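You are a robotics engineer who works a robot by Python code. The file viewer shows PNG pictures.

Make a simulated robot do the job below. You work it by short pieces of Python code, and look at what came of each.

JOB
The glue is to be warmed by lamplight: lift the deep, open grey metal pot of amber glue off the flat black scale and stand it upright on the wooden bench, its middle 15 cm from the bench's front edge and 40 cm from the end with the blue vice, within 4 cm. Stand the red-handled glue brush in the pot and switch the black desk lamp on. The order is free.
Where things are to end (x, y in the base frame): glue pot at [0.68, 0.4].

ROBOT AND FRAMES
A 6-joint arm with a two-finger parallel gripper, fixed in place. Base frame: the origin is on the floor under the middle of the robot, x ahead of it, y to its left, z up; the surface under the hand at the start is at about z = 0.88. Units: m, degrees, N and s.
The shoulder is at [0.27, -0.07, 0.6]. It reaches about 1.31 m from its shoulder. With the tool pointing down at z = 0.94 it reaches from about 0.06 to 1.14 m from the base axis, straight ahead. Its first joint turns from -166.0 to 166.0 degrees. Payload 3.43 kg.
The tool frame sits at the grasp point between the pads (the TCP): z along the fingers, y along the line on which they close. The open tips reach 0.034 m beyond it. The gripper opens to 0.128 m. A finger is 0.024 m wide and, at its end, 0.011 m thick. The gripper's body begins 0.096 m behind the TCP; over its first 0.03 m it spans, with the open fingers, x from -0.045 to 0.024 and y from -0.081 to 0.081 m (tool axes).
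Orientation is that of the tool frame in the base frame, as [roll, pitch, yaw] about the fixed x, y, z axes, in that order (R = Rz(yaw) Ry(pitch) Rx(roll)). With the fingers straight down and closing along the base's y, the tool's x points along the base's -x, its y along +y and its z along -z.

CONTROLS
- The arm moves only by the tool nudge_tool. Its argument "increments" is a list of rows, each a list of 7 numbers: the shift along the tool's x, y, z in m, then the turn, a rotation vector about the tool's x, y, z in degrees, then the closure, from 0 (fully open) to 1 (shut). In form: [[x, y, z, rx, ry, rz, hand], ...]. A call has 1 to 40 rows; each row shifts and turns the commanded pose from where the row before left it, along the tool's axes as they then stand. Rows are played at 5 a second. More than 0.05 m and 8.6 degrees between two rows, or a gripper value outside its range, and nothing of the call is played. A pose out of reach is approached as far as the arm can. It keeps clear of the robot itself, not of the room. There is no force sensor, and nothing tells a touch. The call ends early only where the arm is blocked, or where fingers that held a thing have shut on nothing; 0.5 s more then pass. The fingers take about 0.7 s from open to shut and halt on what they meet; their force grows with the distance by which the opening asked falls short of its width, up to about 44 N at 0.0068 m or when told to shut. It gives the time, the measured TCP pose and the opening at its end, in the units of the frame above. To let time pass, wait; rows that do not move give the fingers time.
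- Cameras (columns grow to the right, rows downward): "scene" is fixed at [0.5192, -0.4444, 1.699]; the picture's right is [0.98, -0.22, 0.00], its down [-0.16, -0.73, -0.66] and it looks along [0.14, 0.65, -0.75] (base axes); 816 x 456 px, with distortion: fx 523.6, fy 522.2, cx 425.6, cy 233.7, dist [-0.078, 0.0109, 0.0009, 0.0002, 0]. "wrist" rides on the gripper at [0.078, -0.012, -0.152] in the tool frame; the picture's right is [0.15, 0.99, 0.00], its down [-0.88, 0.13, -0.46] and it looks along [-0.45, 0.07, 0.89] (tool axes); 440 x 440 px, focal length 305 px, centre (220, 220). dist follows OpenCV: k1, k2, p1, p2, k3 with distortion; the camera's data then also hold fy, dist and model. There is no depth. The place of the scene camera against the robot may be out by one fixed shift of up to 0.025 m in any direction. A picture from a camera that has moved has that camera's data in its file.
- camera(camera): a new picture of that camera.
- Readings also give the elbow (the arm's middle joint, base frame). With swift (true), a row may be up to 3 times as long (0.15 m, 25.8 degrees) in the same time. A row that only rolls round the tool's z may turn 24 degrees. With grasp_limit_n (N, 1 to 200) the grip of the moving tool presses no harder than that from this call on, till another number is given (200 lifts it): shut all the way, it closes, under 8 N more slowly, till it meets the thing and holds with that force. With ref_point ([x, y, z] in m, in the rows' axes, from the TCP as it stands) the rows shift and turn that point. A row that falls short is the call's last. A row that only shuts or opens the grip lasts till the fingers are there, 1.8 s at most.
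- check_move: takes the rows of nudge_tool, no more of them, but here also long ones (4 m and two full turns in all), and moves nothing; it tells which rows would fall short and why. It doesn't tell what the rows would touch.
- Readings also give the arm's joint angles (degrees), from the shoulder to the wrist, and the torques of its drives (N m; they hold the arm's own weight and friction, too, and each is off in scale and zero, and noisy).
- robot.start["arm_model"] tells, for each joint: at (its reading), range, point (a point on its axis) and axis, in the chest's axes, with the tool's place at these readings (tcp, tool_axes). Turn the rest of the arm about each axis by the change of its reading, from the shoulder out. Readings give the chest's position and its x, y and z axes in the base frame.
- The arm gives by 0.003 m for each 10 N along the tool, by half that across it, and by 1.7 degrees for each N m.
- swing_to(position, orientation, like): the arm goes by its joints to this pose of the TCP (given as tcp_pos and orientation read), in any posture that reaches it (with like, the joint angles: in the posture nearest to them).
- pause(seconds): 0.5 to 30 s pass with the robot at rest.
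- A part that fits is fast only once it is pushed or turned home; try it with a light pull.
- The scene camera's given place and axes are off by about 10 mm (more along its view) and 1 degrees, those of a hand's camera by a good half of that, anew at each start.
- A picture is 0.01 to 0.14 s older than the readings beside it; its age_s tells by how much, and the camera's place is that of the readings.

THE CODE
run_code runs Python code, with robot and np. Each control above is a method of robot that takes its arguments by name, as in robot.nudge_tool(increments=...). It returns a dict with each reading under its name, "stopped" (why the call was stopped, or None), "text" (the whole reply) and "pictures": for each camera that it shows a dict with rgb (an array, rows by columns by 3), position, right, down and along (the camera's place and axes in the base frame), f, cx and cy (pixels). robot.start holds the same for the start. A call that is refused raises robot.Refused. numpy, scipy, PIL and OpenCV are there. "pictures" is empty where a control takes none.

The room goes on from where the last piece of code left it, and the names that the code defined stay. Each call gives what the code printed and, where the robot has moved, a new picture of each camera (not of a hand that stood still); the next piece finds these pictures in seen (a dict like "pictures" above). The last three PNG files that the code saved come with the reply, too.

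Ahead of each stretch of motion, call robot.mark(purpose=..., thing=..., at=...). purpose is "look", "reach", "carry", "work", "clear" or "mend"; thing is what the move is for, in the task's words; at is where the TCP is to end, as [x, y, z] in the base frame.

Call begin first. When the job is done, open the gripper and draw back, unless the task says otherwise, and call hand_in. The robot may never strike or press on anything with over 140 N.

Request:
begin()

```text
The code runs in /workdir/runs/start0.
time_s: 0.0
tcp_pos: [0.7149, 0.115, 1.1583]
orientation: [180.0, -0.2, -180.0]
gripper_width: 0.128
joint angles: [-22.6, 0.9, 0.0, 65.1, 0.0, 114.0, 22.6]
joint torques: [-1.33, -18.74, -0.5, -15.1, -0.09, -0.02, 0.08]
elbow: [0.3208, -0.0523, 1.1712]
chest position: [0.2715, 0.0013, 0.5982]
chest axes: [[1.0, 0.0004, -0.0015], [-0.0004, 1.0, 0.0003], [0.0015, -0.0003, 1.0]]
at 0 s; pictures: scene, wrist
```

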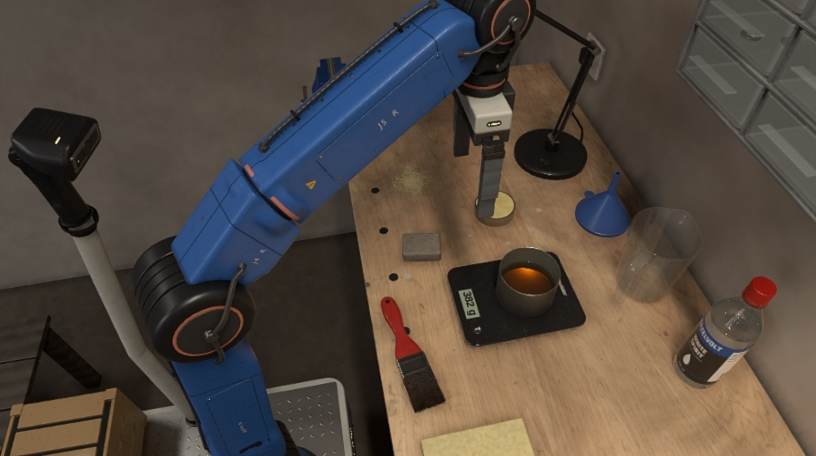

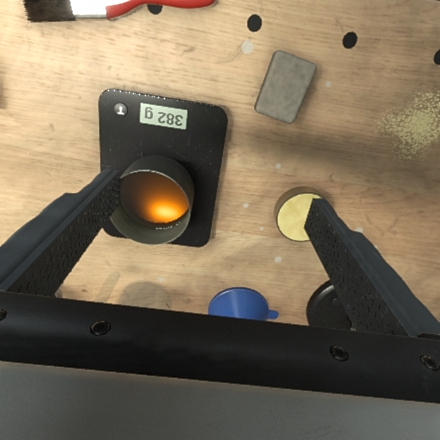

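```python
import cv2
from PIL import Image
print({k:v for k,v in robot.start.items() if k not in('pictures','text')})
P=robot.start['pictures']
for k,p in P.items():
    print(k,{a:b for a,b in p.items() if a!='rgb'})
def save(img,name,box=None,s=3):
    a=np.array(img)
    if box: a=a[box[1]:box[3],box[0]:box[2]]
    a=cv2.resize(a,None,fx=s,fy=s,interpolation=cv2.INTER_CUBIC)
    Image.fromarray(a).save(name)
save(P['scene']['rgb'],'s0.png',None,2)
save(P['wrist']['rgb'],'w0.png',None,2.5)
save(P['scene']['rgb'],'s0b.png',(420,0,700,230),4)
```

```text
{'stopped': None, 'time_s': 0.0, 'tcp_pos': [0.7149, 0.115, 1.1583], 'orientation': [180.0, -0.2, -180.0], 'gripper_width': 0.128, 'joint angles': [-22.6, 0.9, 0.0, 65.1, 0.0, 114.0, 22.6], 'joint torques': [-1.33, -18.74, -0.5, -15.1, -0.09, -0.02, 0.08], 'elbow': [0.3208, -0.0523, 1.1712], 'chest position': [0.2715, 0.0013, 0.5982], 'chest axes': [[1.0, 0.0004, -0.0015], [-0.0004, 1.0, 0.0003], [0.0015, -0.0003, 1.0]], 'arm_model': {'at': [-22.64, 0.9, 0.0, 65.05, -0.01, 114.02, 22.61], 'range': [[-164.0, 164.0], [-84.0, 118.0], [0.0, 0.0], [2.0, 147.0], [-164.0, 164.0], [-115.0, 115.0], [-172.0, 172.0]], 'point': [[-0.0006, -0.0699, -0.1634], [-0.0009, -0.0698, 0.0016], [0.0013, -0.0687, 0.1733], [0.048, -0.0489, 0.5733], [0.1624, -0.0011, 0.6781], [0.4417, 0.1155, 0.8135], [0.4418, 0.1155, 0.7435]], 'axis': [[0.0015, -0.0003, -1.0], [-0.385, 0.9229, -0.0008], [0.0, 0.0, 0.0], [-0.385, 0.9229, -0.0008], [0.8422, 0.3517, 0.4086], [-0.3849, 0.923, -0.0011], [0.002, -0.0003, -1.0]], 'slides': [False, False, False, False, False, False, False], 'tcp': [0.4422, 0.1154, 0.5625], 'tool_axes': [[-1.0, -0.0004, -0.002], [-0.0004, 1.0, -0.0003], [0.002, -0.0003, -1.0]]}}
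scene {'position': array([ 0.5192, -0.4444,  1.699 ]), 'right': array([ 0.976 , -0.2179,  0.    ]), 'down': array([-0.1631, -0.7304, -0.6633]), 'along': array([ 0.1445,  0.6473, -0.7484]), 'f': 523.6, 'cx': 425.6, 'cy': 233.7, 'fy': 522.2, 'dist': array([-0.078 ,  0.0109,  0.0009,  0.0002,  0.    ]), 'model': 'radial', 'age_s': 0.077}
wrist {'position': array([0.6371, 0.1041, 1.3119]), 'right': array([-1.472e-01,  9.891e-01, -4.000e-04]), 'down': array([0.8813, 0.1314, 0.454 ]), 'along': array([ 0.4491,  0.0665, -0.891 ]), 'f': 304.8, 'cx': 220.0, 'cy': 220.0, 'age_s': 0.015}
at 0 s; pictures: s0.png, w0.png, s0b.png
```

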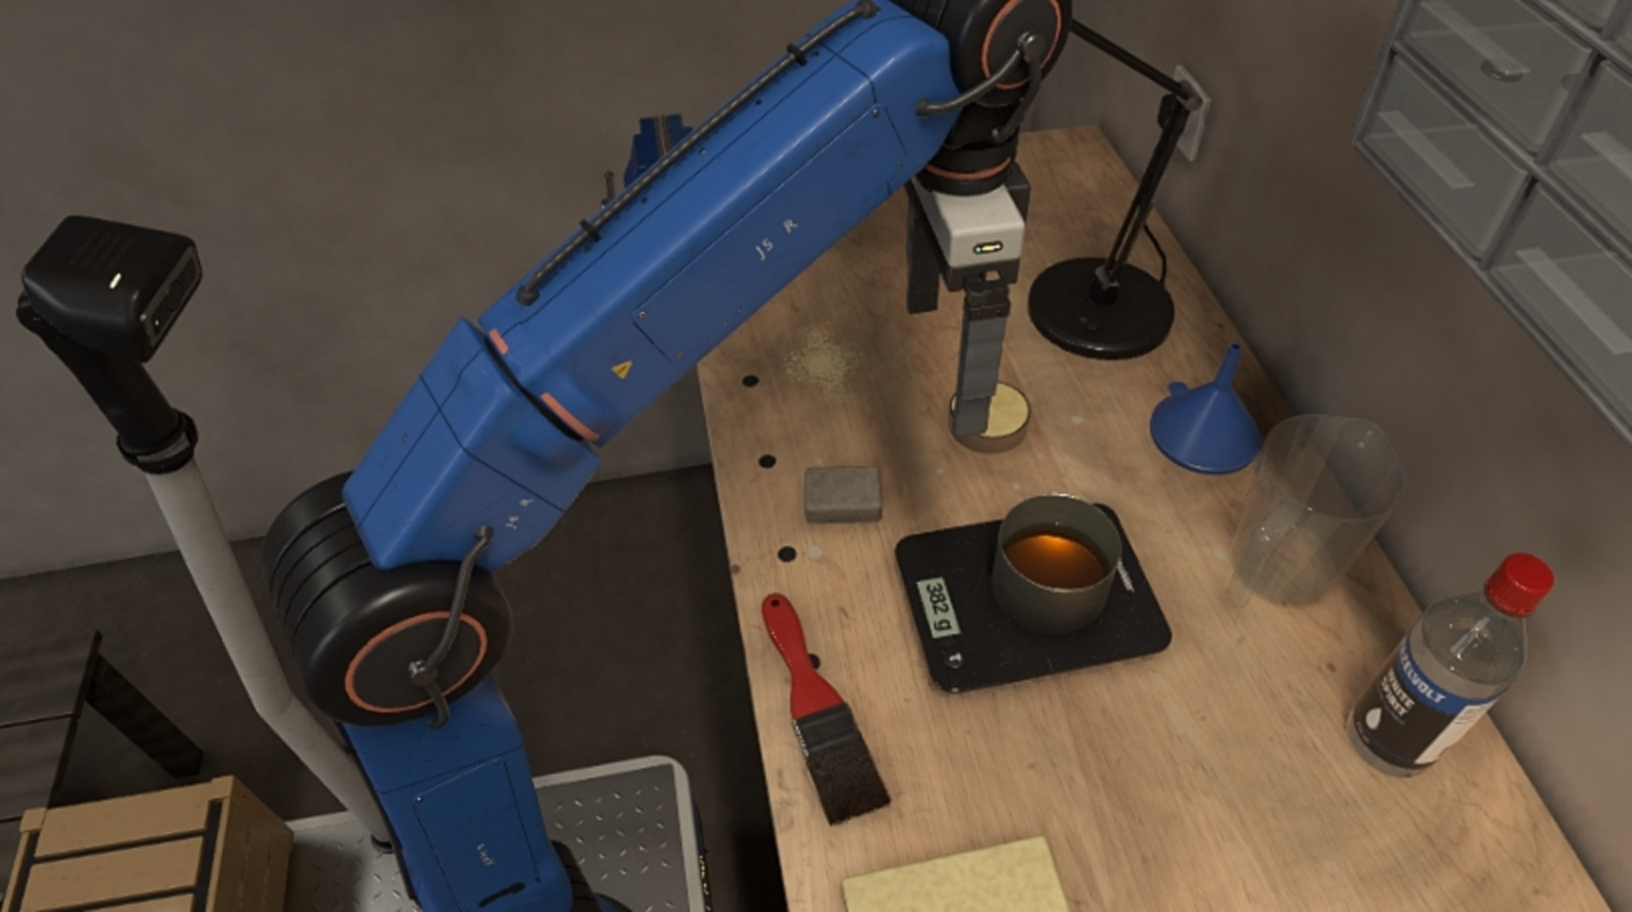

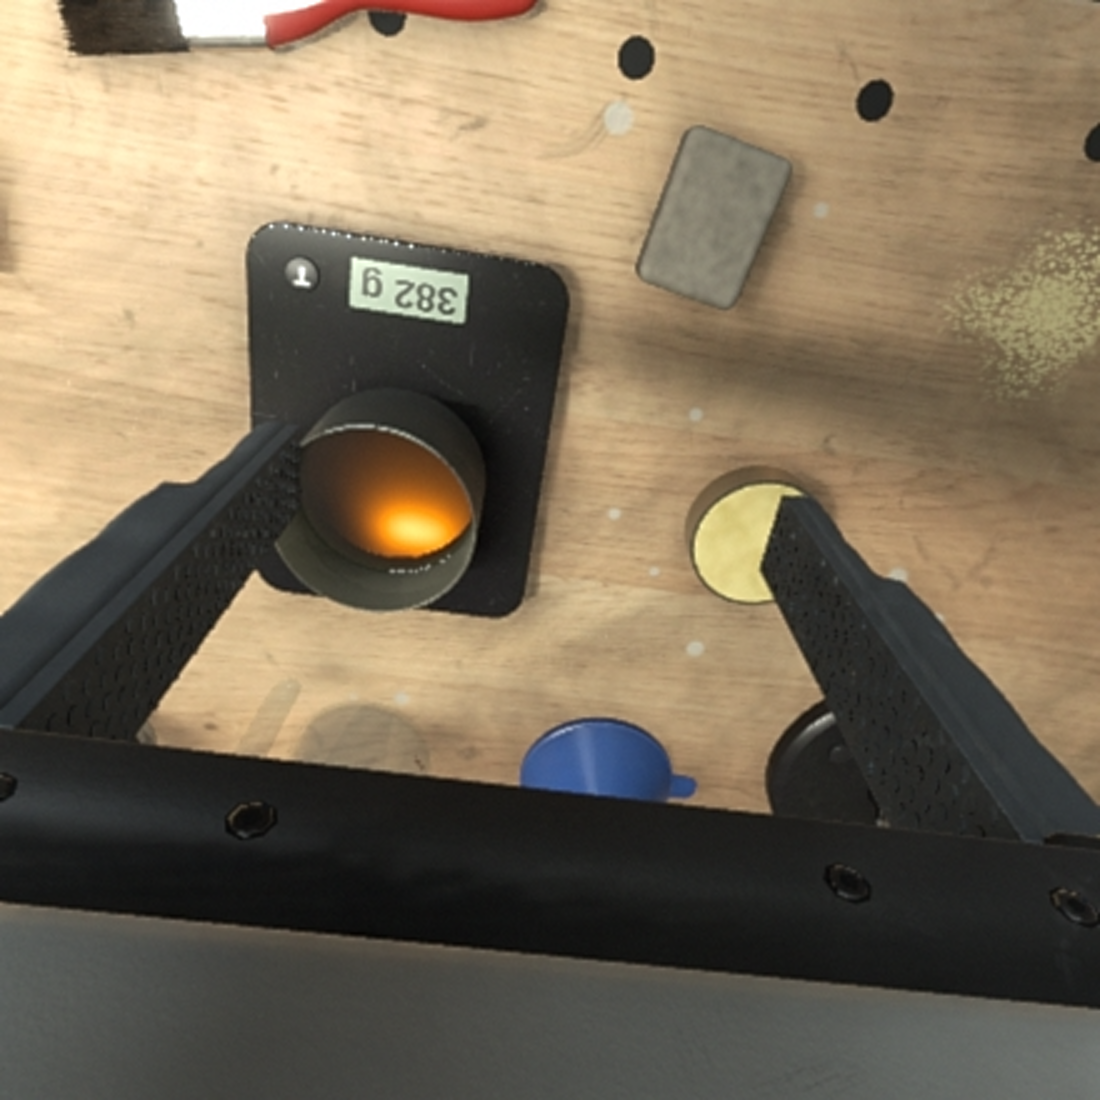

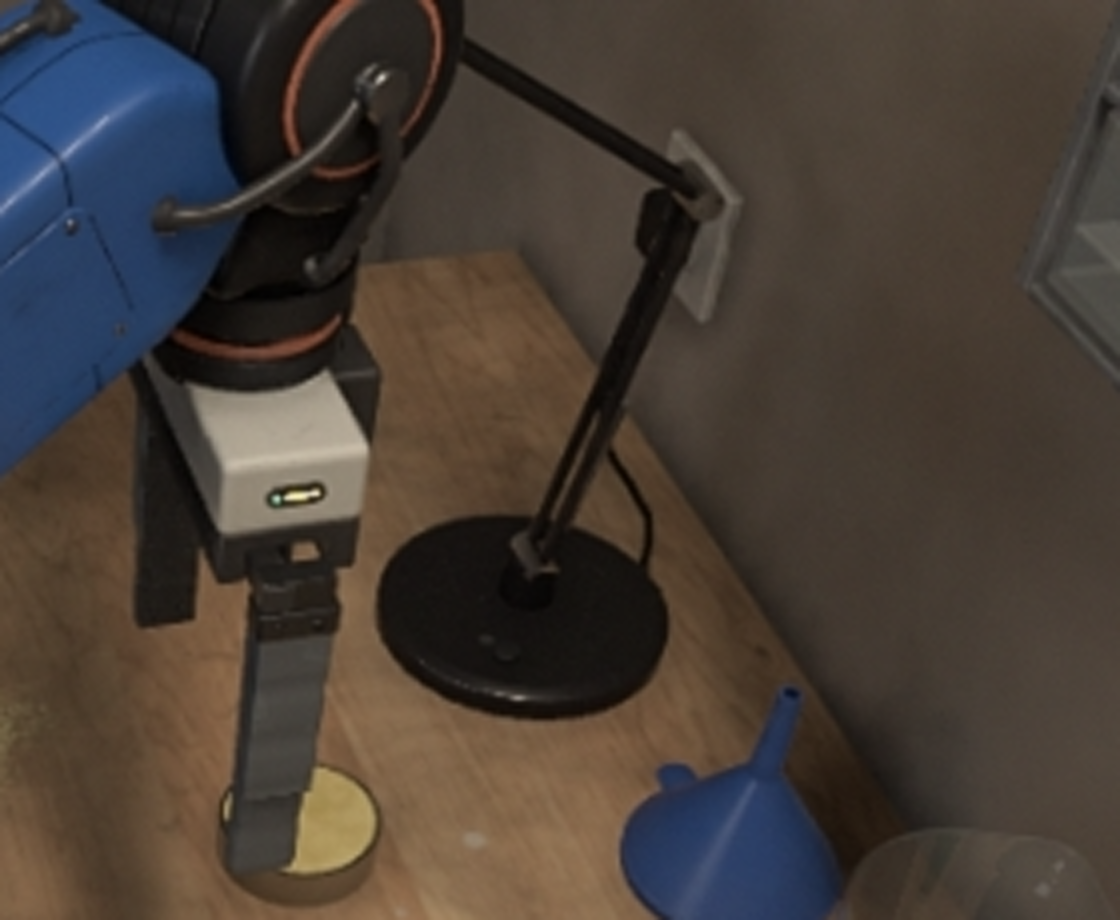

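```python
from scipy.spatial.transform import Rotation as Rot
np.set_printoptions(precision=4,suppress=True,linewidth=150)
def ray(p,u,v):
    if 'dist' in p:
        K=np.array([[p['f'],0,p['cx']],[0,p['fy'],p['cy']],[0,0,1]])
        x,y=cv2.undistortPoints(np.array([[[u,v]]],float),K,np.array(p['dist'],float))[0,0]
    else: x,y=(u-p['cx'])/p['f'],(v-p['cy'])/p['f']
    d=x*np.array(p['right'])+y*np.array(p['down'])+np.array(p['along'])
    return np.array(p['position']),d/np.linalg.norm(d)
def onz(p,u,v,z):
    o,d=ray(p,u,v); return o+d*(z-o[2])/d[2]
def proj(p,X):
    X=np.atleast_2d(X)-np.array(p['position'])
    c=np.stack([X@np.array(p['right']),X@np.array(p['down']),X@np.array(p['along'])],1)
    x=c[:,0]/c[:,2];y=c[:,1]/c[:,2]
    if 'dist' in p:
        k1,k2,p1,p2,k3=p['dist'];r=x*x+y*y;g=1+k1*r+k2*r*r
        x,y=x*g+2*p1*x*y+p2*(r+2*x*x),y*g+p1*(r+2*y*y)+2*p2*x*y
    return np.stack([p['cx']+p['f']*x,p['cy']+p.get('fy',p['f'])*y],1)
def tri(*rs):
    A=np.zeros((3,3));b=np.zeros(3)
    for o,d in rs:
        M=np.eye(3)-np.outer(d,d);A+=M;b+=M@o
    X=np.linalg.solve(A,b)
    return X,[round(float(np.linalg.norm(np.cross(X-o,d))),4) for o,d in rs]
S0,W0=P['scene'],P['wrist']
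prs={'hole1':((787,554),(636,57)),'hole2':((767,461),(874,100)),'spot':((815,553),(618,117)),'tare':((954,660),(301,272)),'spot2':((1076,420),(695,649)),'disp1':((917,583),(468,274)),'disp2':((959,634),(350,307)),'spot3':((1219,555),(402,699))}
for k,(a,b) in prs.items():
    a=np.array(a)/2;b=np.array(b)/2.5
    print(k,tri(ray(S0,*a),ray(W0,*b)),onz(S0,*a,.88),onz(W0,*b,.88))
save(S0['rgb'],'a.png',(430,220,610,360),6)
save(W0['rgb'],'b.png',(80,120,240,270),6)
save(S0['rgb'],'c.png',(350,280,490,430),7)
```

```text
hole1 (array([0.5898, 0.1354, 0.9217]), [0.002, 0.002]) [0.5917 0.1673 0.88  ] [0.5869 0.138  0.88  ]
hole2 (array([0.5907, 0.2374, 0.9387]), [0.0035, 0.0035]) [0.5929 0.2921 0.88  ] [0.5872 0.2566 0.88  ]
spot (array([0.6143, 0.1315, 0.9215]), [0.0008, 0.0008]) [0.6185 0.1626 0.88  ] [0.6127 0.1342 0.88  ]
tare (array([ 0.7039, -0.008 ,  0.9243]), [0.0024, 0.0024]) [0.7171 0.017  0.88  ] [ 0.7089 -0.0204  0.88  ]
spot2 (array([0.9014, 0.2361, 0.9196]), [0.0101, 0.0101]) [0.9323 0.2782 0.88  ] [0.9151 0.2452 0.88  ]
disp1 (array([0.6922, 0.0722, 0.9309]), [0.0025, 0.0025]) [0.7064 0.1063 0.88  ] [0.6967 0.0683 0.88  ]
disp2 (array([0.7161, 0.016 , 0.9245]), [0.0017, 0.0017]) [0.7292 0.0426 0.88  ] [0.7233 0.0061 0.88  ]
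spot3 (array([0.9819, 0.0543, 0.9008]), [0.0093, 0.0093]) [1.0047 0.073  0.88  ] [0.9871 0.0503 0.88  ]
at 0 s; pictures: a.png, b.png, c.png
```

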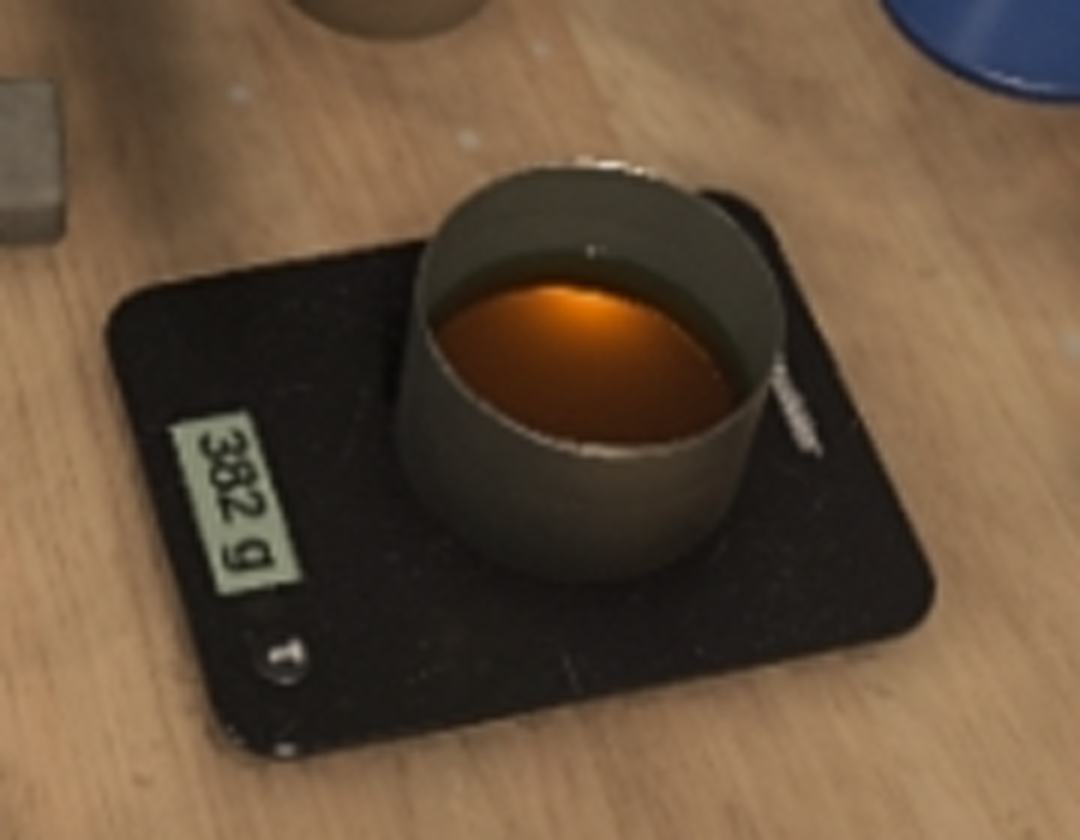

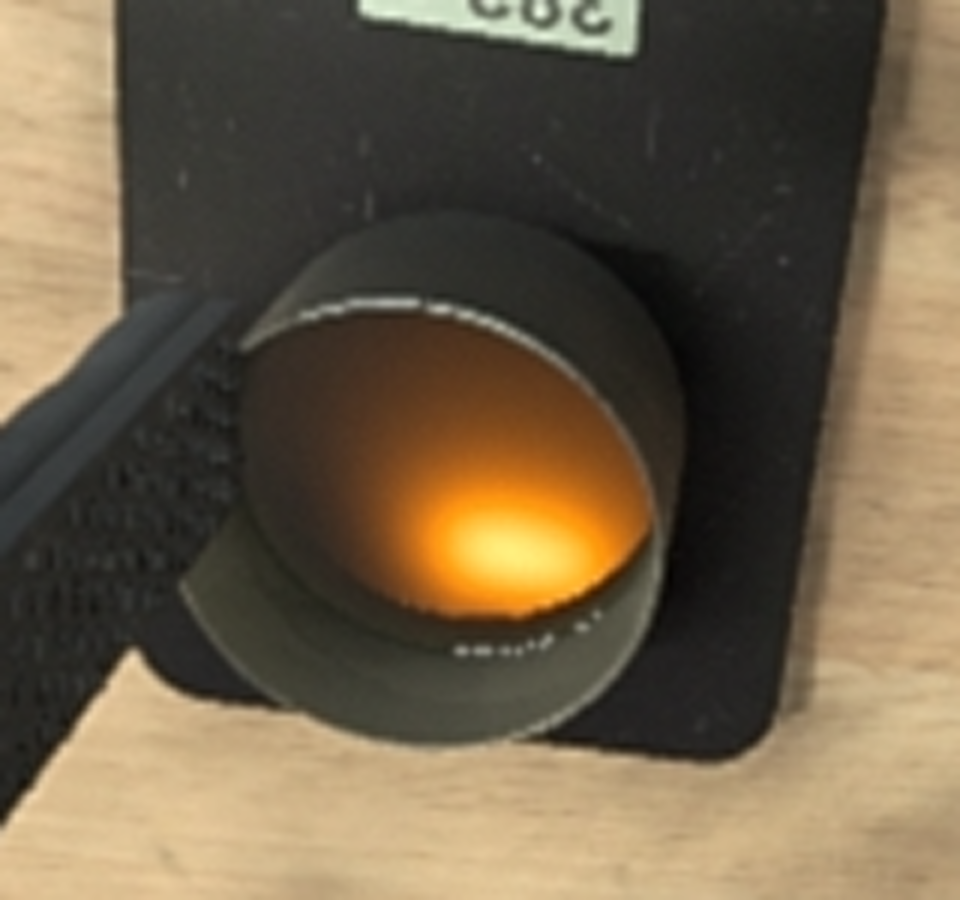

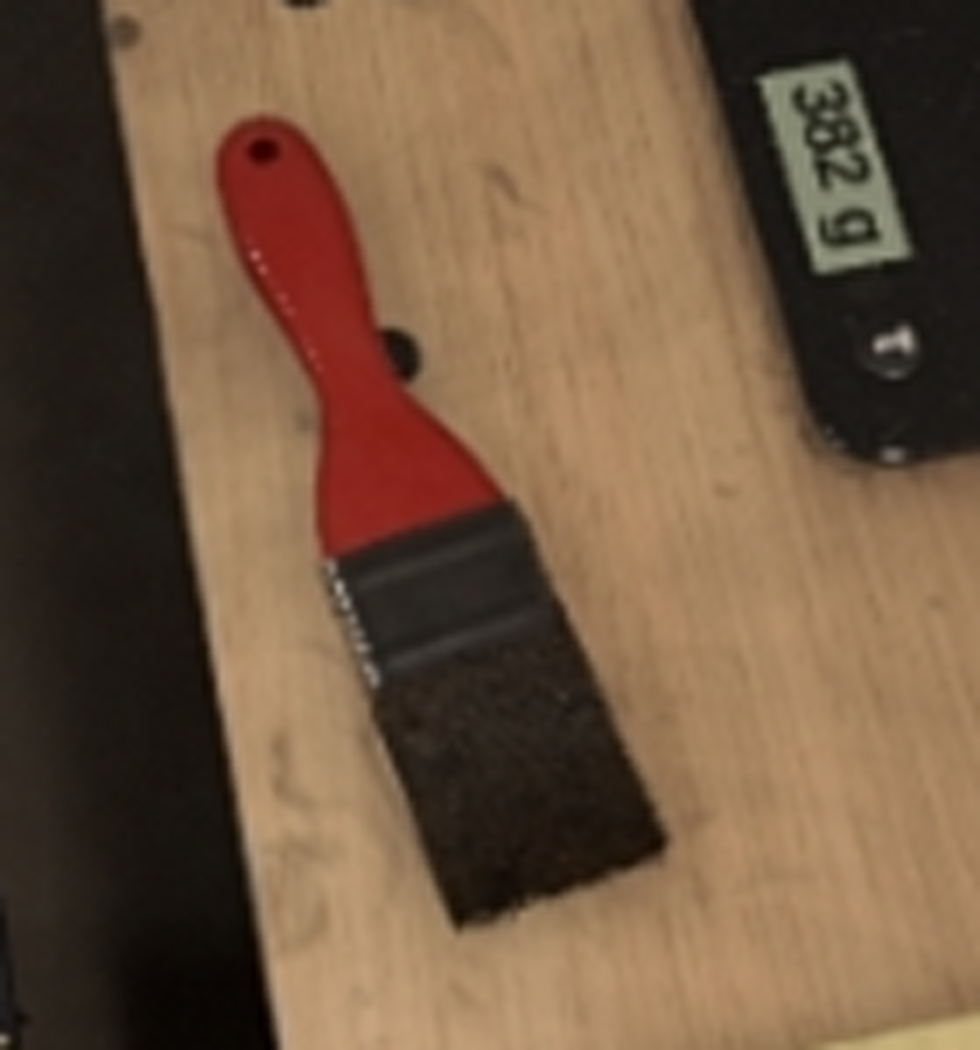

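```python
def pose(r): return np.array(r['tcp_pos']),Rot.from_euler('xyz',r['orientation'],degrees=True).as_matrix()
t0,R0=pose(robot.start)
for sy in(-1,1):
  for yy in (0.064,0.075):
    for sx in (-1,1):
        X=t0+R0@np.array([sx*.012,sy*yy,.034])
        print(sx,sy*yy,proj(W0,X),proj(S0,X))
def grid(img,name,box,s,step=10,gain=1.0):
    a=np.array(img)[box[1]:box[3],box[0]:box[2]]
    a=(255*(a/255.)**(1/gain)).astype(np.uint8)
    a=cv2.resize(a,None,fx=s,fy=s,interpolation=cv2.INTER_CUBIC)
    for u in range(-(-box[0]//step)*step,box[2],step):
        x=int((u-box[0]+.5)*s);cv2.line(a,(x,0),(x,8),(0,255,0),1);cv2.putText(a,str(u),(x-12,20),0,.4,(0,255,0),1)
        for v in range(-(-box[1]//step)*step,box[3],step):
            y=int((v-box[1]+.5)*s);cv2.circle(a,(x,y),1,(0,255,0),-1)
    for v in range(-(-box[1]//step)*step,box[3],step):
        y=int((v-box[1]+.5)*s);cv2.putText(a,str(v),(0,y+4),0,.4,(0,255,0),1)
    Image.fromarray(a).save(name)
grid(S0['rgb'],'a.png',(440,120,540,240),9,gain=1.5)
grid(W0['rgb'],'b.png',(70,150,160,240),10,gain=1.8)
grid(W0['rgb'],'c.png',(270,180,370,340),7,gain=1.8)
```

```text
-1 -0.064 [[121.8833 200.375 ]] [[489.0007 224.0404]]
1 -0.064 [[121.945  165.9425]] [[473.551  226.5794]]
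-1 -0.075 [[105.2101 198.1362]] [[491.2019 229.3686]]
1 -0.075 [[104.3313 163.4465]] [[475.6217 231.958 ]]
-1 0.064 [[307.4571 225.2921]] [[466.0005 168.5549]]
1 0.064 [[317.5069 193.655 ]] [[451.9423 170.6023]]
-1 0.075 [[322.7134 227.3406]] [[464.2263 164.289 ]]
1 0.075 [[333.5451 195.9277]] [[450.2775 166.3012]]
at 0 s; pictures: a.png, b.png, c.png
```

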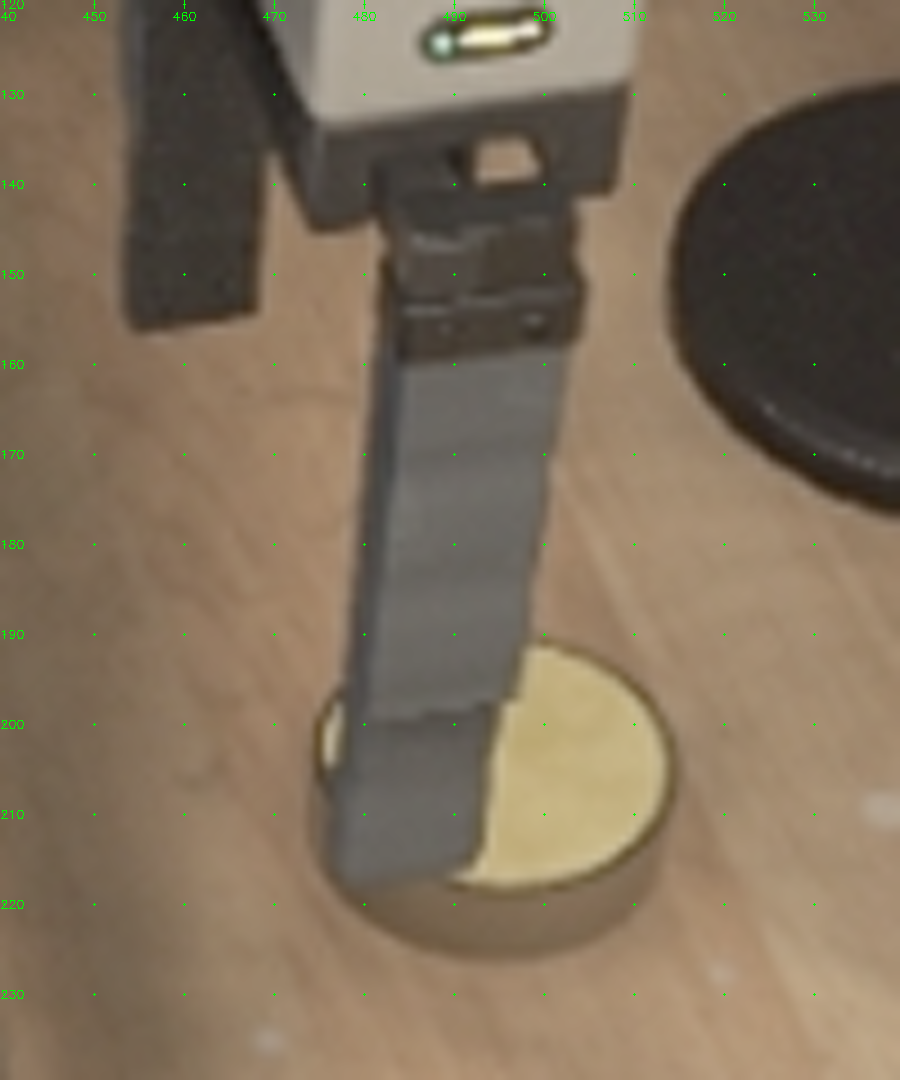

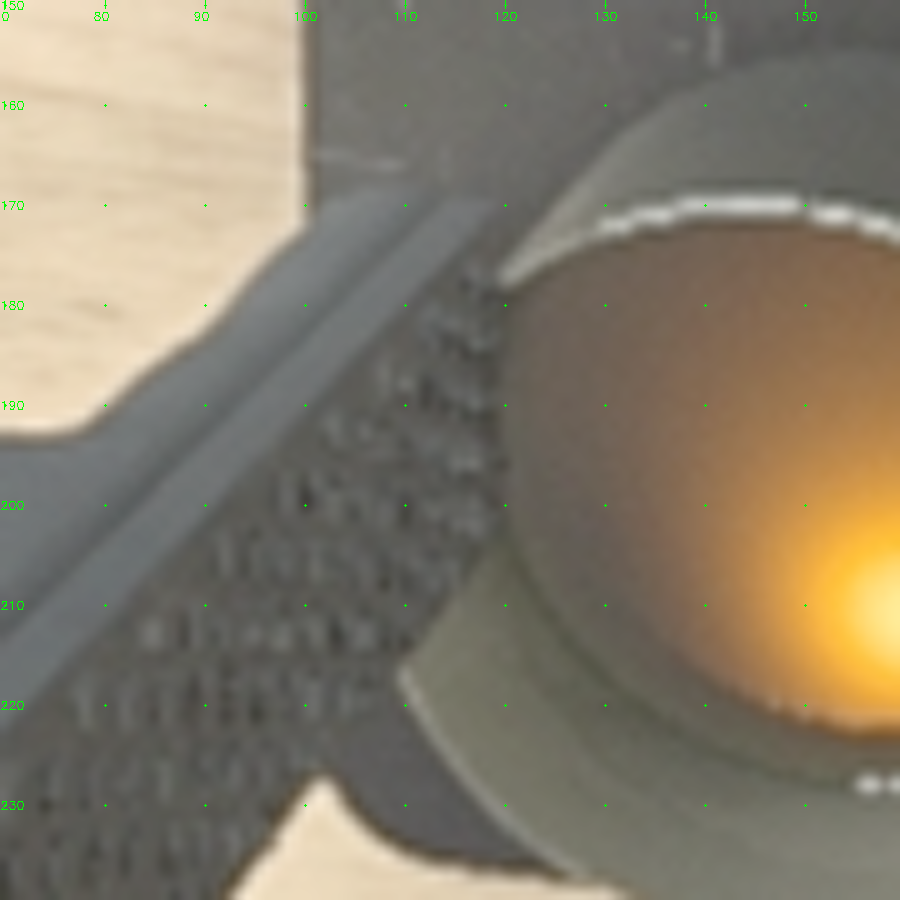

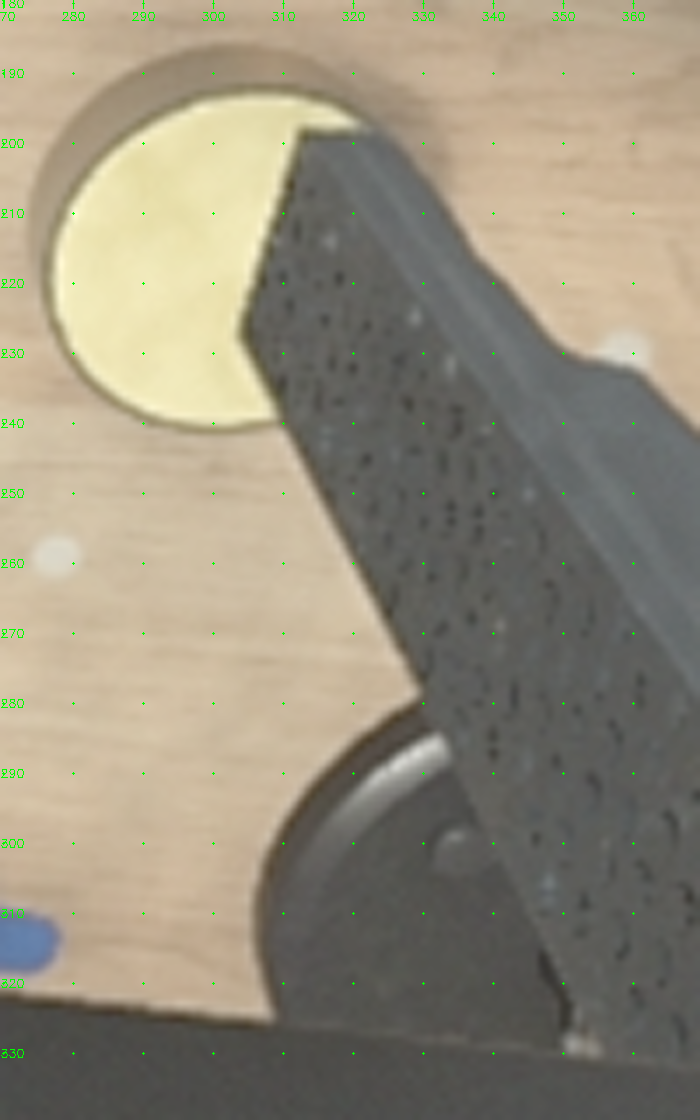

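```python
from scipy.optimize import least_squares
def blob(p,u,v,r=6,dark=True,ch=None):
    g=p['rgb'].astype(float); g=g.mean(2) if ch is None else g[...,ch]
    for _ in range(2):
        u0,v0=int(round(u)),int(round(v))
        a=g[v0-r:v0+r+1,u0-r:u0+r+1]
        bg=np.median(np.r_[a[0],a[-1],a[:,0],a[:,-1]])
        w=(bg-a) if dark else (a-bg)
        w=np.clip(w-0.4*w.max(),0,None)
        yy,xx=np.mgrid[-r:r+1,-r:r+1]
        u,v=u0+(w*xx).sum()/w.sum(),v0+(w*yy).sum()/w.sum()
    return round(u,2),round(v,2)
IM={'S0':(S0,t0,R0),'W0':(W0,t0,R0)}
OBS=[]
def add(im,name,uv,s=0.7): OBS.append((im,name,np.array(uv,float),s))
for k,a,b,dk in [('b_h1',(787,554),(636,57),1),('b_h2',(767,461),(874,100),1),('b_s1',(815,553),(618,117),0),('b_s2',(1076,420),(695,649),0),('b_s3',(1219,555),(402,699),0),('b_s4',(939,471),(695,414),0),('b_s5',(1015,486),(614,513),0)]:
    A=blob(S0,a[0]/2,a[1]/2,7 if dk else 5,dk,2);B=blob(W0,b[0]/2.5,b[1]/2.5,12 if dk else 8,dk,2)
    print(k,A,B);add('S0',k,A);add('W0',k,B)
TP={'t_a':[.012,-.075,.034],'t_b':[-.012,-.075,.034],'t_c':[.011,.064,.034],'t_d':[-.011,.064,.034],'t_e':[.011,-.064,.034],'t_f':[-.011,-.064,.034]}
add('S0','t_a',(477.5,218.3),1.5);add('S0','t_b',(492.5,216),1.5);add('S0','t_c',(454,156.3),1);add('S0','t_d',(468,154.3),1)
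add('W0','t_c',(312.5,198),1.5);add('W0','t_d',(304,227),1.5);add('W0','t_e',(119.5,170),1.5);add('W0','t_f',(119.5,202),2)
add('S0','s_d1',(430+170/6-.5,220+427/6-.5));add('W0','s_d1',(468/2.5-.5,274/2.5-.5))
add('S0','s_d2',(430+301/6-.5,220+580/6-.5));add('W0','s_d2',(350/2.5-.5,307/2.5-.5))
add('S0','s_d3',(430+247/6-.5,220+411/6-.5));add('W0','s_d3',(465/2.5-.5,324/2.5-.5))
add('S0','s_d4',(430+220/6-.5,220+596/6-.5));add('W0','s_d4',(351/2.5-.5,257/2.5-.5))
def corr(p,R,x):
    q=dict(p)
    if 'dist' in p: dp=x[0:3];dR=Rot.from_rotvec(x[3:6]).as_matrix()
    else: dp=R@x[6:9];dR=Rot.from_rotvec(R@x[9:12]).as_matrix()
    q['position']=np.array(p['position'])+dp
    for k in('right','down','along'): q[k]=dR@np.array(p[k])
    return q
def BA(verbose=True):
    global CX,PT,ZB,ZS
    names=sorted({o[1] for o in OBS if not o[1].startswith('t_')})
    x0=[0]*12+[.88,.9]
    for n in names:
        o=[o for o in OBS if o[1]==n][-1]; x0+=list(onz(IM[o[0]][0],*o[2],.9))
    def res(x):
        r=list(x[0:3]/.015)+list(x[3:6]/np.radians(.8))+list(x[6:9]/.004)+list(x[9:12]/np.radians(.5))+[(x[12]-.88)/.006]
        pts={n:x[14+3*i:17+3*i] for i,n in enumerate(names)}
        for n in names:
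            if n.startswith('b_'): r.append((pts[n][2]-x[12])/.0003)
            if n.startswith('s_'): r.append((pts[n][2]-x[13])/.0003)
        C={k:corr(v[0],v[2],x) for k,v in IM.items()}
        for im,n,uv,s in OBS:
            X=IM[im][1]+IM[im][2]@np.array(TP[n]) if n.startswith('t_') else pts[n]
            r+=list((proj(C[im],X)[0]-uv)/s)
        return np.array(r)
    sol=least_squares(res,np.array(x0,float),x_scale=.01)
    x=sol.x;CX=x[:12];ZB,ZS=x[12:14];PT={n:x[14+3*i:17+3*i] for i,n in enumerate(names)}
    sd=np.sqrt(np.diag(np.linalg.pinv(sol.jac.T@sol.jac)))
    print('scene',x[:3],np.degrees(x[3:6]),'wrist',x[6:9],np.degrees(x[9:12]),'z',x[12:14],sd[12:14])
    rr=sol.fun[-2*len(OBS):].reshape(-1,2)
    for o,r in zip(OBS,rr):
        if np.abs(r).max()>1.5: print('res',o[0],o[1],r*o[3])
    if verbose:
        for i,n in enumerate(names): print(n,PT[n],sd[14+3*i:17+3*i])
def cam(k): return corr(IM[k][0],IM[k][2],CX)
BA()
```

```text
b_h1 (np.float64(393.06), np.float64(276.65)) (np.float64(254.12), np.float64(22.71))
b_h2 (np.float64(383.26), np.float64(230.33)) (np.float64(349.45), np.float64(39.76))
b_s1 (np.float64(406.85), np.float64(275.76)) (np.float64(247.03), np.float64(46.66))
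b_s2 (np.float64(538.1), np.float64(209.48)) (np.float64(277.6), np.float64(258.84))
b_s3 (np.float64(609.09), np.float64(276.9)) (np.float64(160.42), np.float64(278.87))
b_s4 (np.float64(469.63), np.float64(235.15)) (np.float64(277.83), np.float64(165.54))
b_s5 (np.float64(507.7), np.float64(242.77)) (np.float64(245.25), np.float64(205.05))
scene [ 0.0069  0.0021 -0.0144] [-0.9274  0.4305  0.5539] wrist [ 0.003   0.0013 -0.001 ] [-0.1495 -0.0725 -0.0306] z [0.8795 0.8973] [0.0044 0.0039]
b_h1 [0.5842 0.1402 0.8795] [0.0018 0.0019 0.0044]
b_h2 [0.5842 0.2594 0.8795] [0.0019 0.0028 0.0044]
b_s1 [0.6101 0.1366 0.8795] [0.0017 0.0019 0.0044]
b_s2 [0.9128 0.2475 0.8795] [0.0038 0.0031 0.0044]
b_s3 [0.9851 0.0519 0.8795] [0.0045 0.0024 0.0044]
b_s4 [0.7524 0.2095 0.8795] [0.0022 0.0024 0.0044]
b_s5 [0.8217 0.1741 0.8795] [0.0027 0.0023 0.0044]
s_d1 [0.6917 0.0714 0.8973] [0.0017 0.0017 0.0039]
s_d2 [0.7168 0.0116 0.8973] [0.0019 0.0018 0.0039]
s_d3 [0.7167 0.0723 0.8973] [0.0018 0.0017 0.0039]
s_d4 [0.692  0.0113 0.8973] [0.0018 0.0018 0.0039]
at 0 s; pictures: none, as the robot has not moved
```

```python
S,W=cam('S0'),cam('W0')
rimS=np.array([(415,290),(430,235),(480,186),(540,164),(600,162),(680,183),(750,235),(784,310),(770,378),(720,425),(660,448),(600,452),(540,438),(480,405),(435,350)])/6+[430-.5,220-.5]
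rimW=np.array([(245,345),(310,314),(390,301),(470,315),(550,357),(615,420),(655,500),(662,570),(640,645),(580,708),(510,738),(420,746),(330,722),(250,672),(185,590)])/6+[80-.5,120-.5]
botS=np.array([(400,450),(430,505),(490,555),(560,579),(630,580),(690,555),(730,510)])/6+[430-.5,220-.5]
botW=np.array([(340,243),(400,218),(470,211),(540,225),(610,268),(660,330),(684,400)])/6+[80-.5,120-.5]
def circ(sets,x0):
    def res(x): return np.array([np.linalg.norm(onz(c,*uv,x[2])[:2]-x[:2])-x[3] for c,pts in sets for uv in pts])
    s=least_squares(res,x0);return s.x,np.abs(s.fun).max()
print('rim',circ([(S,rimS),(W,rimW)],[.8,.04,.97,.045]))
print('bot',circ([(S,botS),(W,botW)],[.8,.04,.9,.045]))
for n,uv,z in [('end',(258,117),.892),('hole',(263,150),.892),('wl',(220,190),.888),('wr',(338,180),.888),('nl',(322,395),.888),('nr',(388,365),.888),('fl',(328,560),.893),('fr',(510,500),.893),('f2l',(378,690),.893),('f2r',(568,625),.893),('bl',(457,928),.885),('br',(668,845),.885)]:
    print(n,onz(S,350+uv[0]/7-.5,280+uv[1]/7-.5,z))
for n,uv,z in [('br',(72,52),.885),('f2r',(188,45),.888),('fr',(268,45),.888),('wr',(480,20),.888)]:
    print('W',n,onz(W,uv[0]/2.5-.5,uv[1]/2.5-.5,z))
print('edge',[onz(S,u/2,v/2,.88) for u,v in [(697,370),(730,570),(787,905)]])
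print('far',[onz(S,u/2,v/2,.88) for u,v in [(1025,132),(1098,125),(1610,905)]])
print('button',tri(ray(S,420+506/4-.5,651/4-.5),ray(W,335.5,301.5)))
print('tgt',proj(S,[.68,.4,.88]), 'dust',onz(S,410,180,.88))
print('funnel tip',onz(S,604,216,.88),'tin',onz(S,494,204,.9))
print('lampbase',[onz(S,420+u/4,v/4,.895) for u,v in [(378,605),(668,620),(525,598)]])
grid(S0['rgb'],'a.png',(505,110,600,190),10,gain=2.2)
```

```text
rim (array([0.8074, 0.042 , 0.967 , 0.0515]), np.float64(0.001377149266517455))
bot (array([0.8086, 0.0418, 0.9011, 0.0526]), np.float64(0.001009840333284738))
end [0.5639 0.0906 0.892 ]
hole [0.5635 0.0803 0.892 ]
wl [0.5509 0.0732 0.888 ]
wr [0.581  0.0698 0.888 ]
nl [0.5662 0.009  0.888 ]
nr [0.5836 0.0139 0.888 ]
fl [ 0.5596 -0.0379  0.893 ]
fr [ 0.6049 -0.0314  0.893 ]
f2l [ 0.5651 -0.0729  0.893 ]
f2r [ 0.6115 -0.0661  0.893 ]
bl [ 0.5722 -0.1293  0.885 ]
br [ 0.6229 -0.1203  0.885 ]
W br [ 0.6219 -0.1242  0.885 ]
W f2r [ 0.6112 -0.0687  0.888 ]
W fr [ 0.6056 -0.0318  0.888 ]
W wr [0.5814 0.0651 0.888 ]
edge [array([0.5298, 0.4063, 0.88  ]), array([0.5294, 0.1318, 0.88  ]), array([ 0.5288, -0.1827,  0.88  ])]
far [array([1.0371, 0.7918, 0.88  ]), array([1.146 , 0.7889, 0.88  ]), array([ 1.1466, -0.3282,  0.88  ])]
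button (array([0.9686, 0.3598, 0.9049]), [0.0001, 0.0001])
tgt [[415.7803 176.9056]] dust [0.6655 0.3928 0.88  ]
funnel tip [1.0427 0.2004 0.88  ] tin [0.8187 0.2643 0.9   ]
lampbase [array([0.9164, 0.4209, 0.895 ]), array([1.0764, 0.3742, 0.895 ]), array([1.0021, 0.4093, 0.895 ])]
at 0 s; pictures: a.png
```

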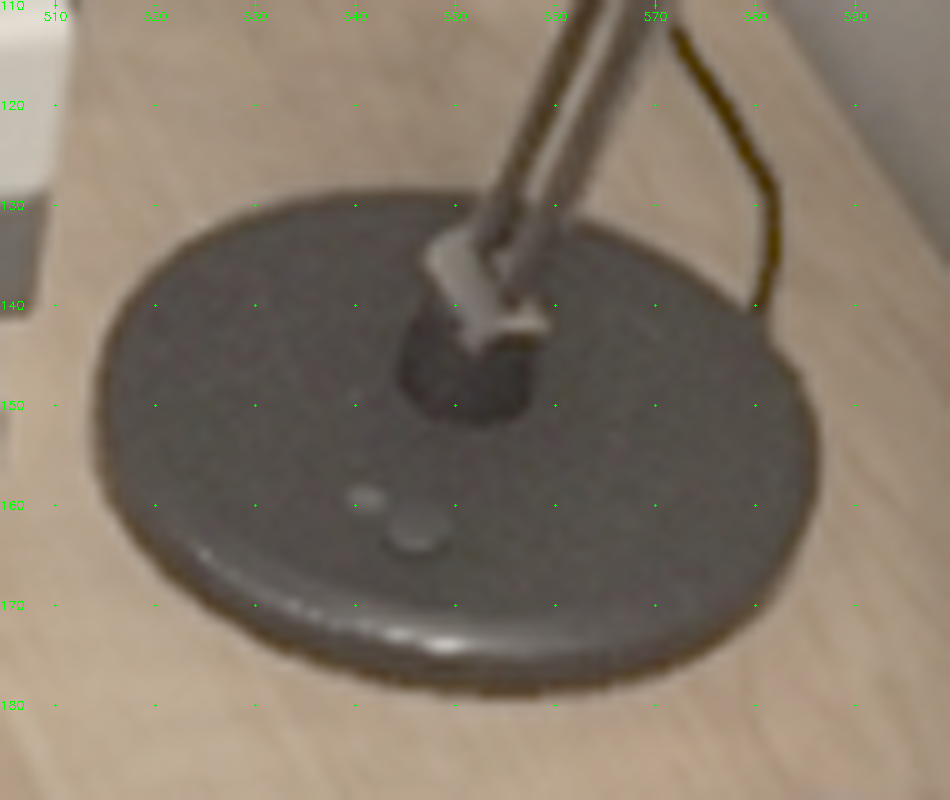

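```python
from scipy.spatial.transform import Slerp
from scipy.interpolate import CubicSpline, PchipInterpolator
CUR={'t':t0.copy(),'R':R0.copy(),'g':0.0}
DOWN=np.diag([-1.,1,-1])
def rz(a): return Rot.from_euler('z',a,degrees=True).as_matrix()
def ry(a): return Rot.from_euler('y',a,degrees=True).as_matrix()
def rx(a): return Rot.from_euler('x',a,degrees=True).as_matrix()
def plan(wps,v=.04,w=7.5,ramp=2,blend=.03,start=None):
    """wps: (pos,R,grip); smooth path with rounded corners, returns rows and poses"""
    st=start or CUR
    T=[st['t']]+[np.array(a[0],float) for a in wps];Rs=[st['R']]+[a[1] for a in wps];G=[st['g']]+[a[2] for a in wps]
    d=[max(np.linalg.norm(T[i+1]-T[i])/v,np.degrees(Rot.from_matrix(Rs[i].T@Rs[i+1]).magnitude())/w,1e-3) for i in range(len(wps))]
    s=np.r_[0,np.cumsum(d)];L=s[-1];sl=Slerp(s,Rot.from_matrix(np.array(Rs)));T=np.array(T)
    n=max(int(np.ceil(L+ramp)),1)
    while True:
        sp=np.minimum(1,np.minimum(np.arange(1,n+1),np.arange(n,0,-1))/(ramp+1))
        if sp.sum()>=L: break
        n+=1
    ss=np.cumsum(sp)/sp.sum()*L
    rows=[];poses=[];t,R=st['t'],st['R']
    for q in ss:
        h=max(min(blend/v,q,L-q),0);qq=np.clip(q+np.linspace(-h,h,11),0,L)
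        tn=np.array([np.interp(qq,s,T[:,k]).mean() for k in range(3)]);Rn=sl(qq).mean().as_matrix()
        rows.append([float(a) for a in np.r_[R.T@(tn-t),Rot.from_matrix(R.T@Rn).as_rotvec(degrees=True),np.clip(np.interp(q,s,G),0,1)]])
        t,R=tn,Rn;poses.append((t,R))
    return rows,poses
def show(r):
    print({k:r[k] for k in('stopped','time_s','tcp_pos','orientation','gripper_width','joint angles','joint torques')})
def go(wps,limit=None,extra=None,**k):
    global last
    rows,poses=plan(wps,**k)
    if extra: rows+=extra
    kw={'grasp_limit_n':limit} if limit else {}
    last=robot.nudge_tool(increments=rows,**kw)
    if last['stopped']: CUR['t'],CUR['R']=pose(last);print(last['text'])
    else: CUR['t'],CUR['R']=poses[-1]
    CUR['g']=rows[-1][6];print(len(rows),'rows');show(last);return last
def grip(g,limit=None,n=1):
    global last
    kw={'grasp_limit_n':limit} if limit else {}
    last=robot.nudge_tool(increments=[[0,0,0,0,0,0,g]]*n,**kw);CUR['g']=g;show(last);return last
def snap(i):
    t,R=pose(last)
    for c,k in(('scene','S'),('wrist','W')):
        IM[k+str(i)]=(robot.camera(camera=c)['pictures'][c],t,R)
robot.mark(purpose='reach',thing='glue pot',at=[.808,.042,.95])
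go([([.775,.042,1.06],DOWN,0)])
snap(1)
save(IM['S1'][0]['rgb'],'a.png',None,2);save(IM['W1'][0]['rgb'],'b.png',None,2.5)
```

```text
6 rows
{'stopped': None, 'time_s': 2.5, 'tcp_pos': [0.7739, 0.0407, 1.0623], 'orientation': [180.0, 0.2, -180.0], 'gripper_width': 0.128, 'joint angles': [-12.6, 0.0, 0.0, 78.3, 0.0, 101.4, 12.5], 'joint torques': [-1.78, -18.85, -0.47, -16.81, -0.17, 0.01, 0.04]}
at 3 s; pictures: scene, wrist, a.png, b.png
```

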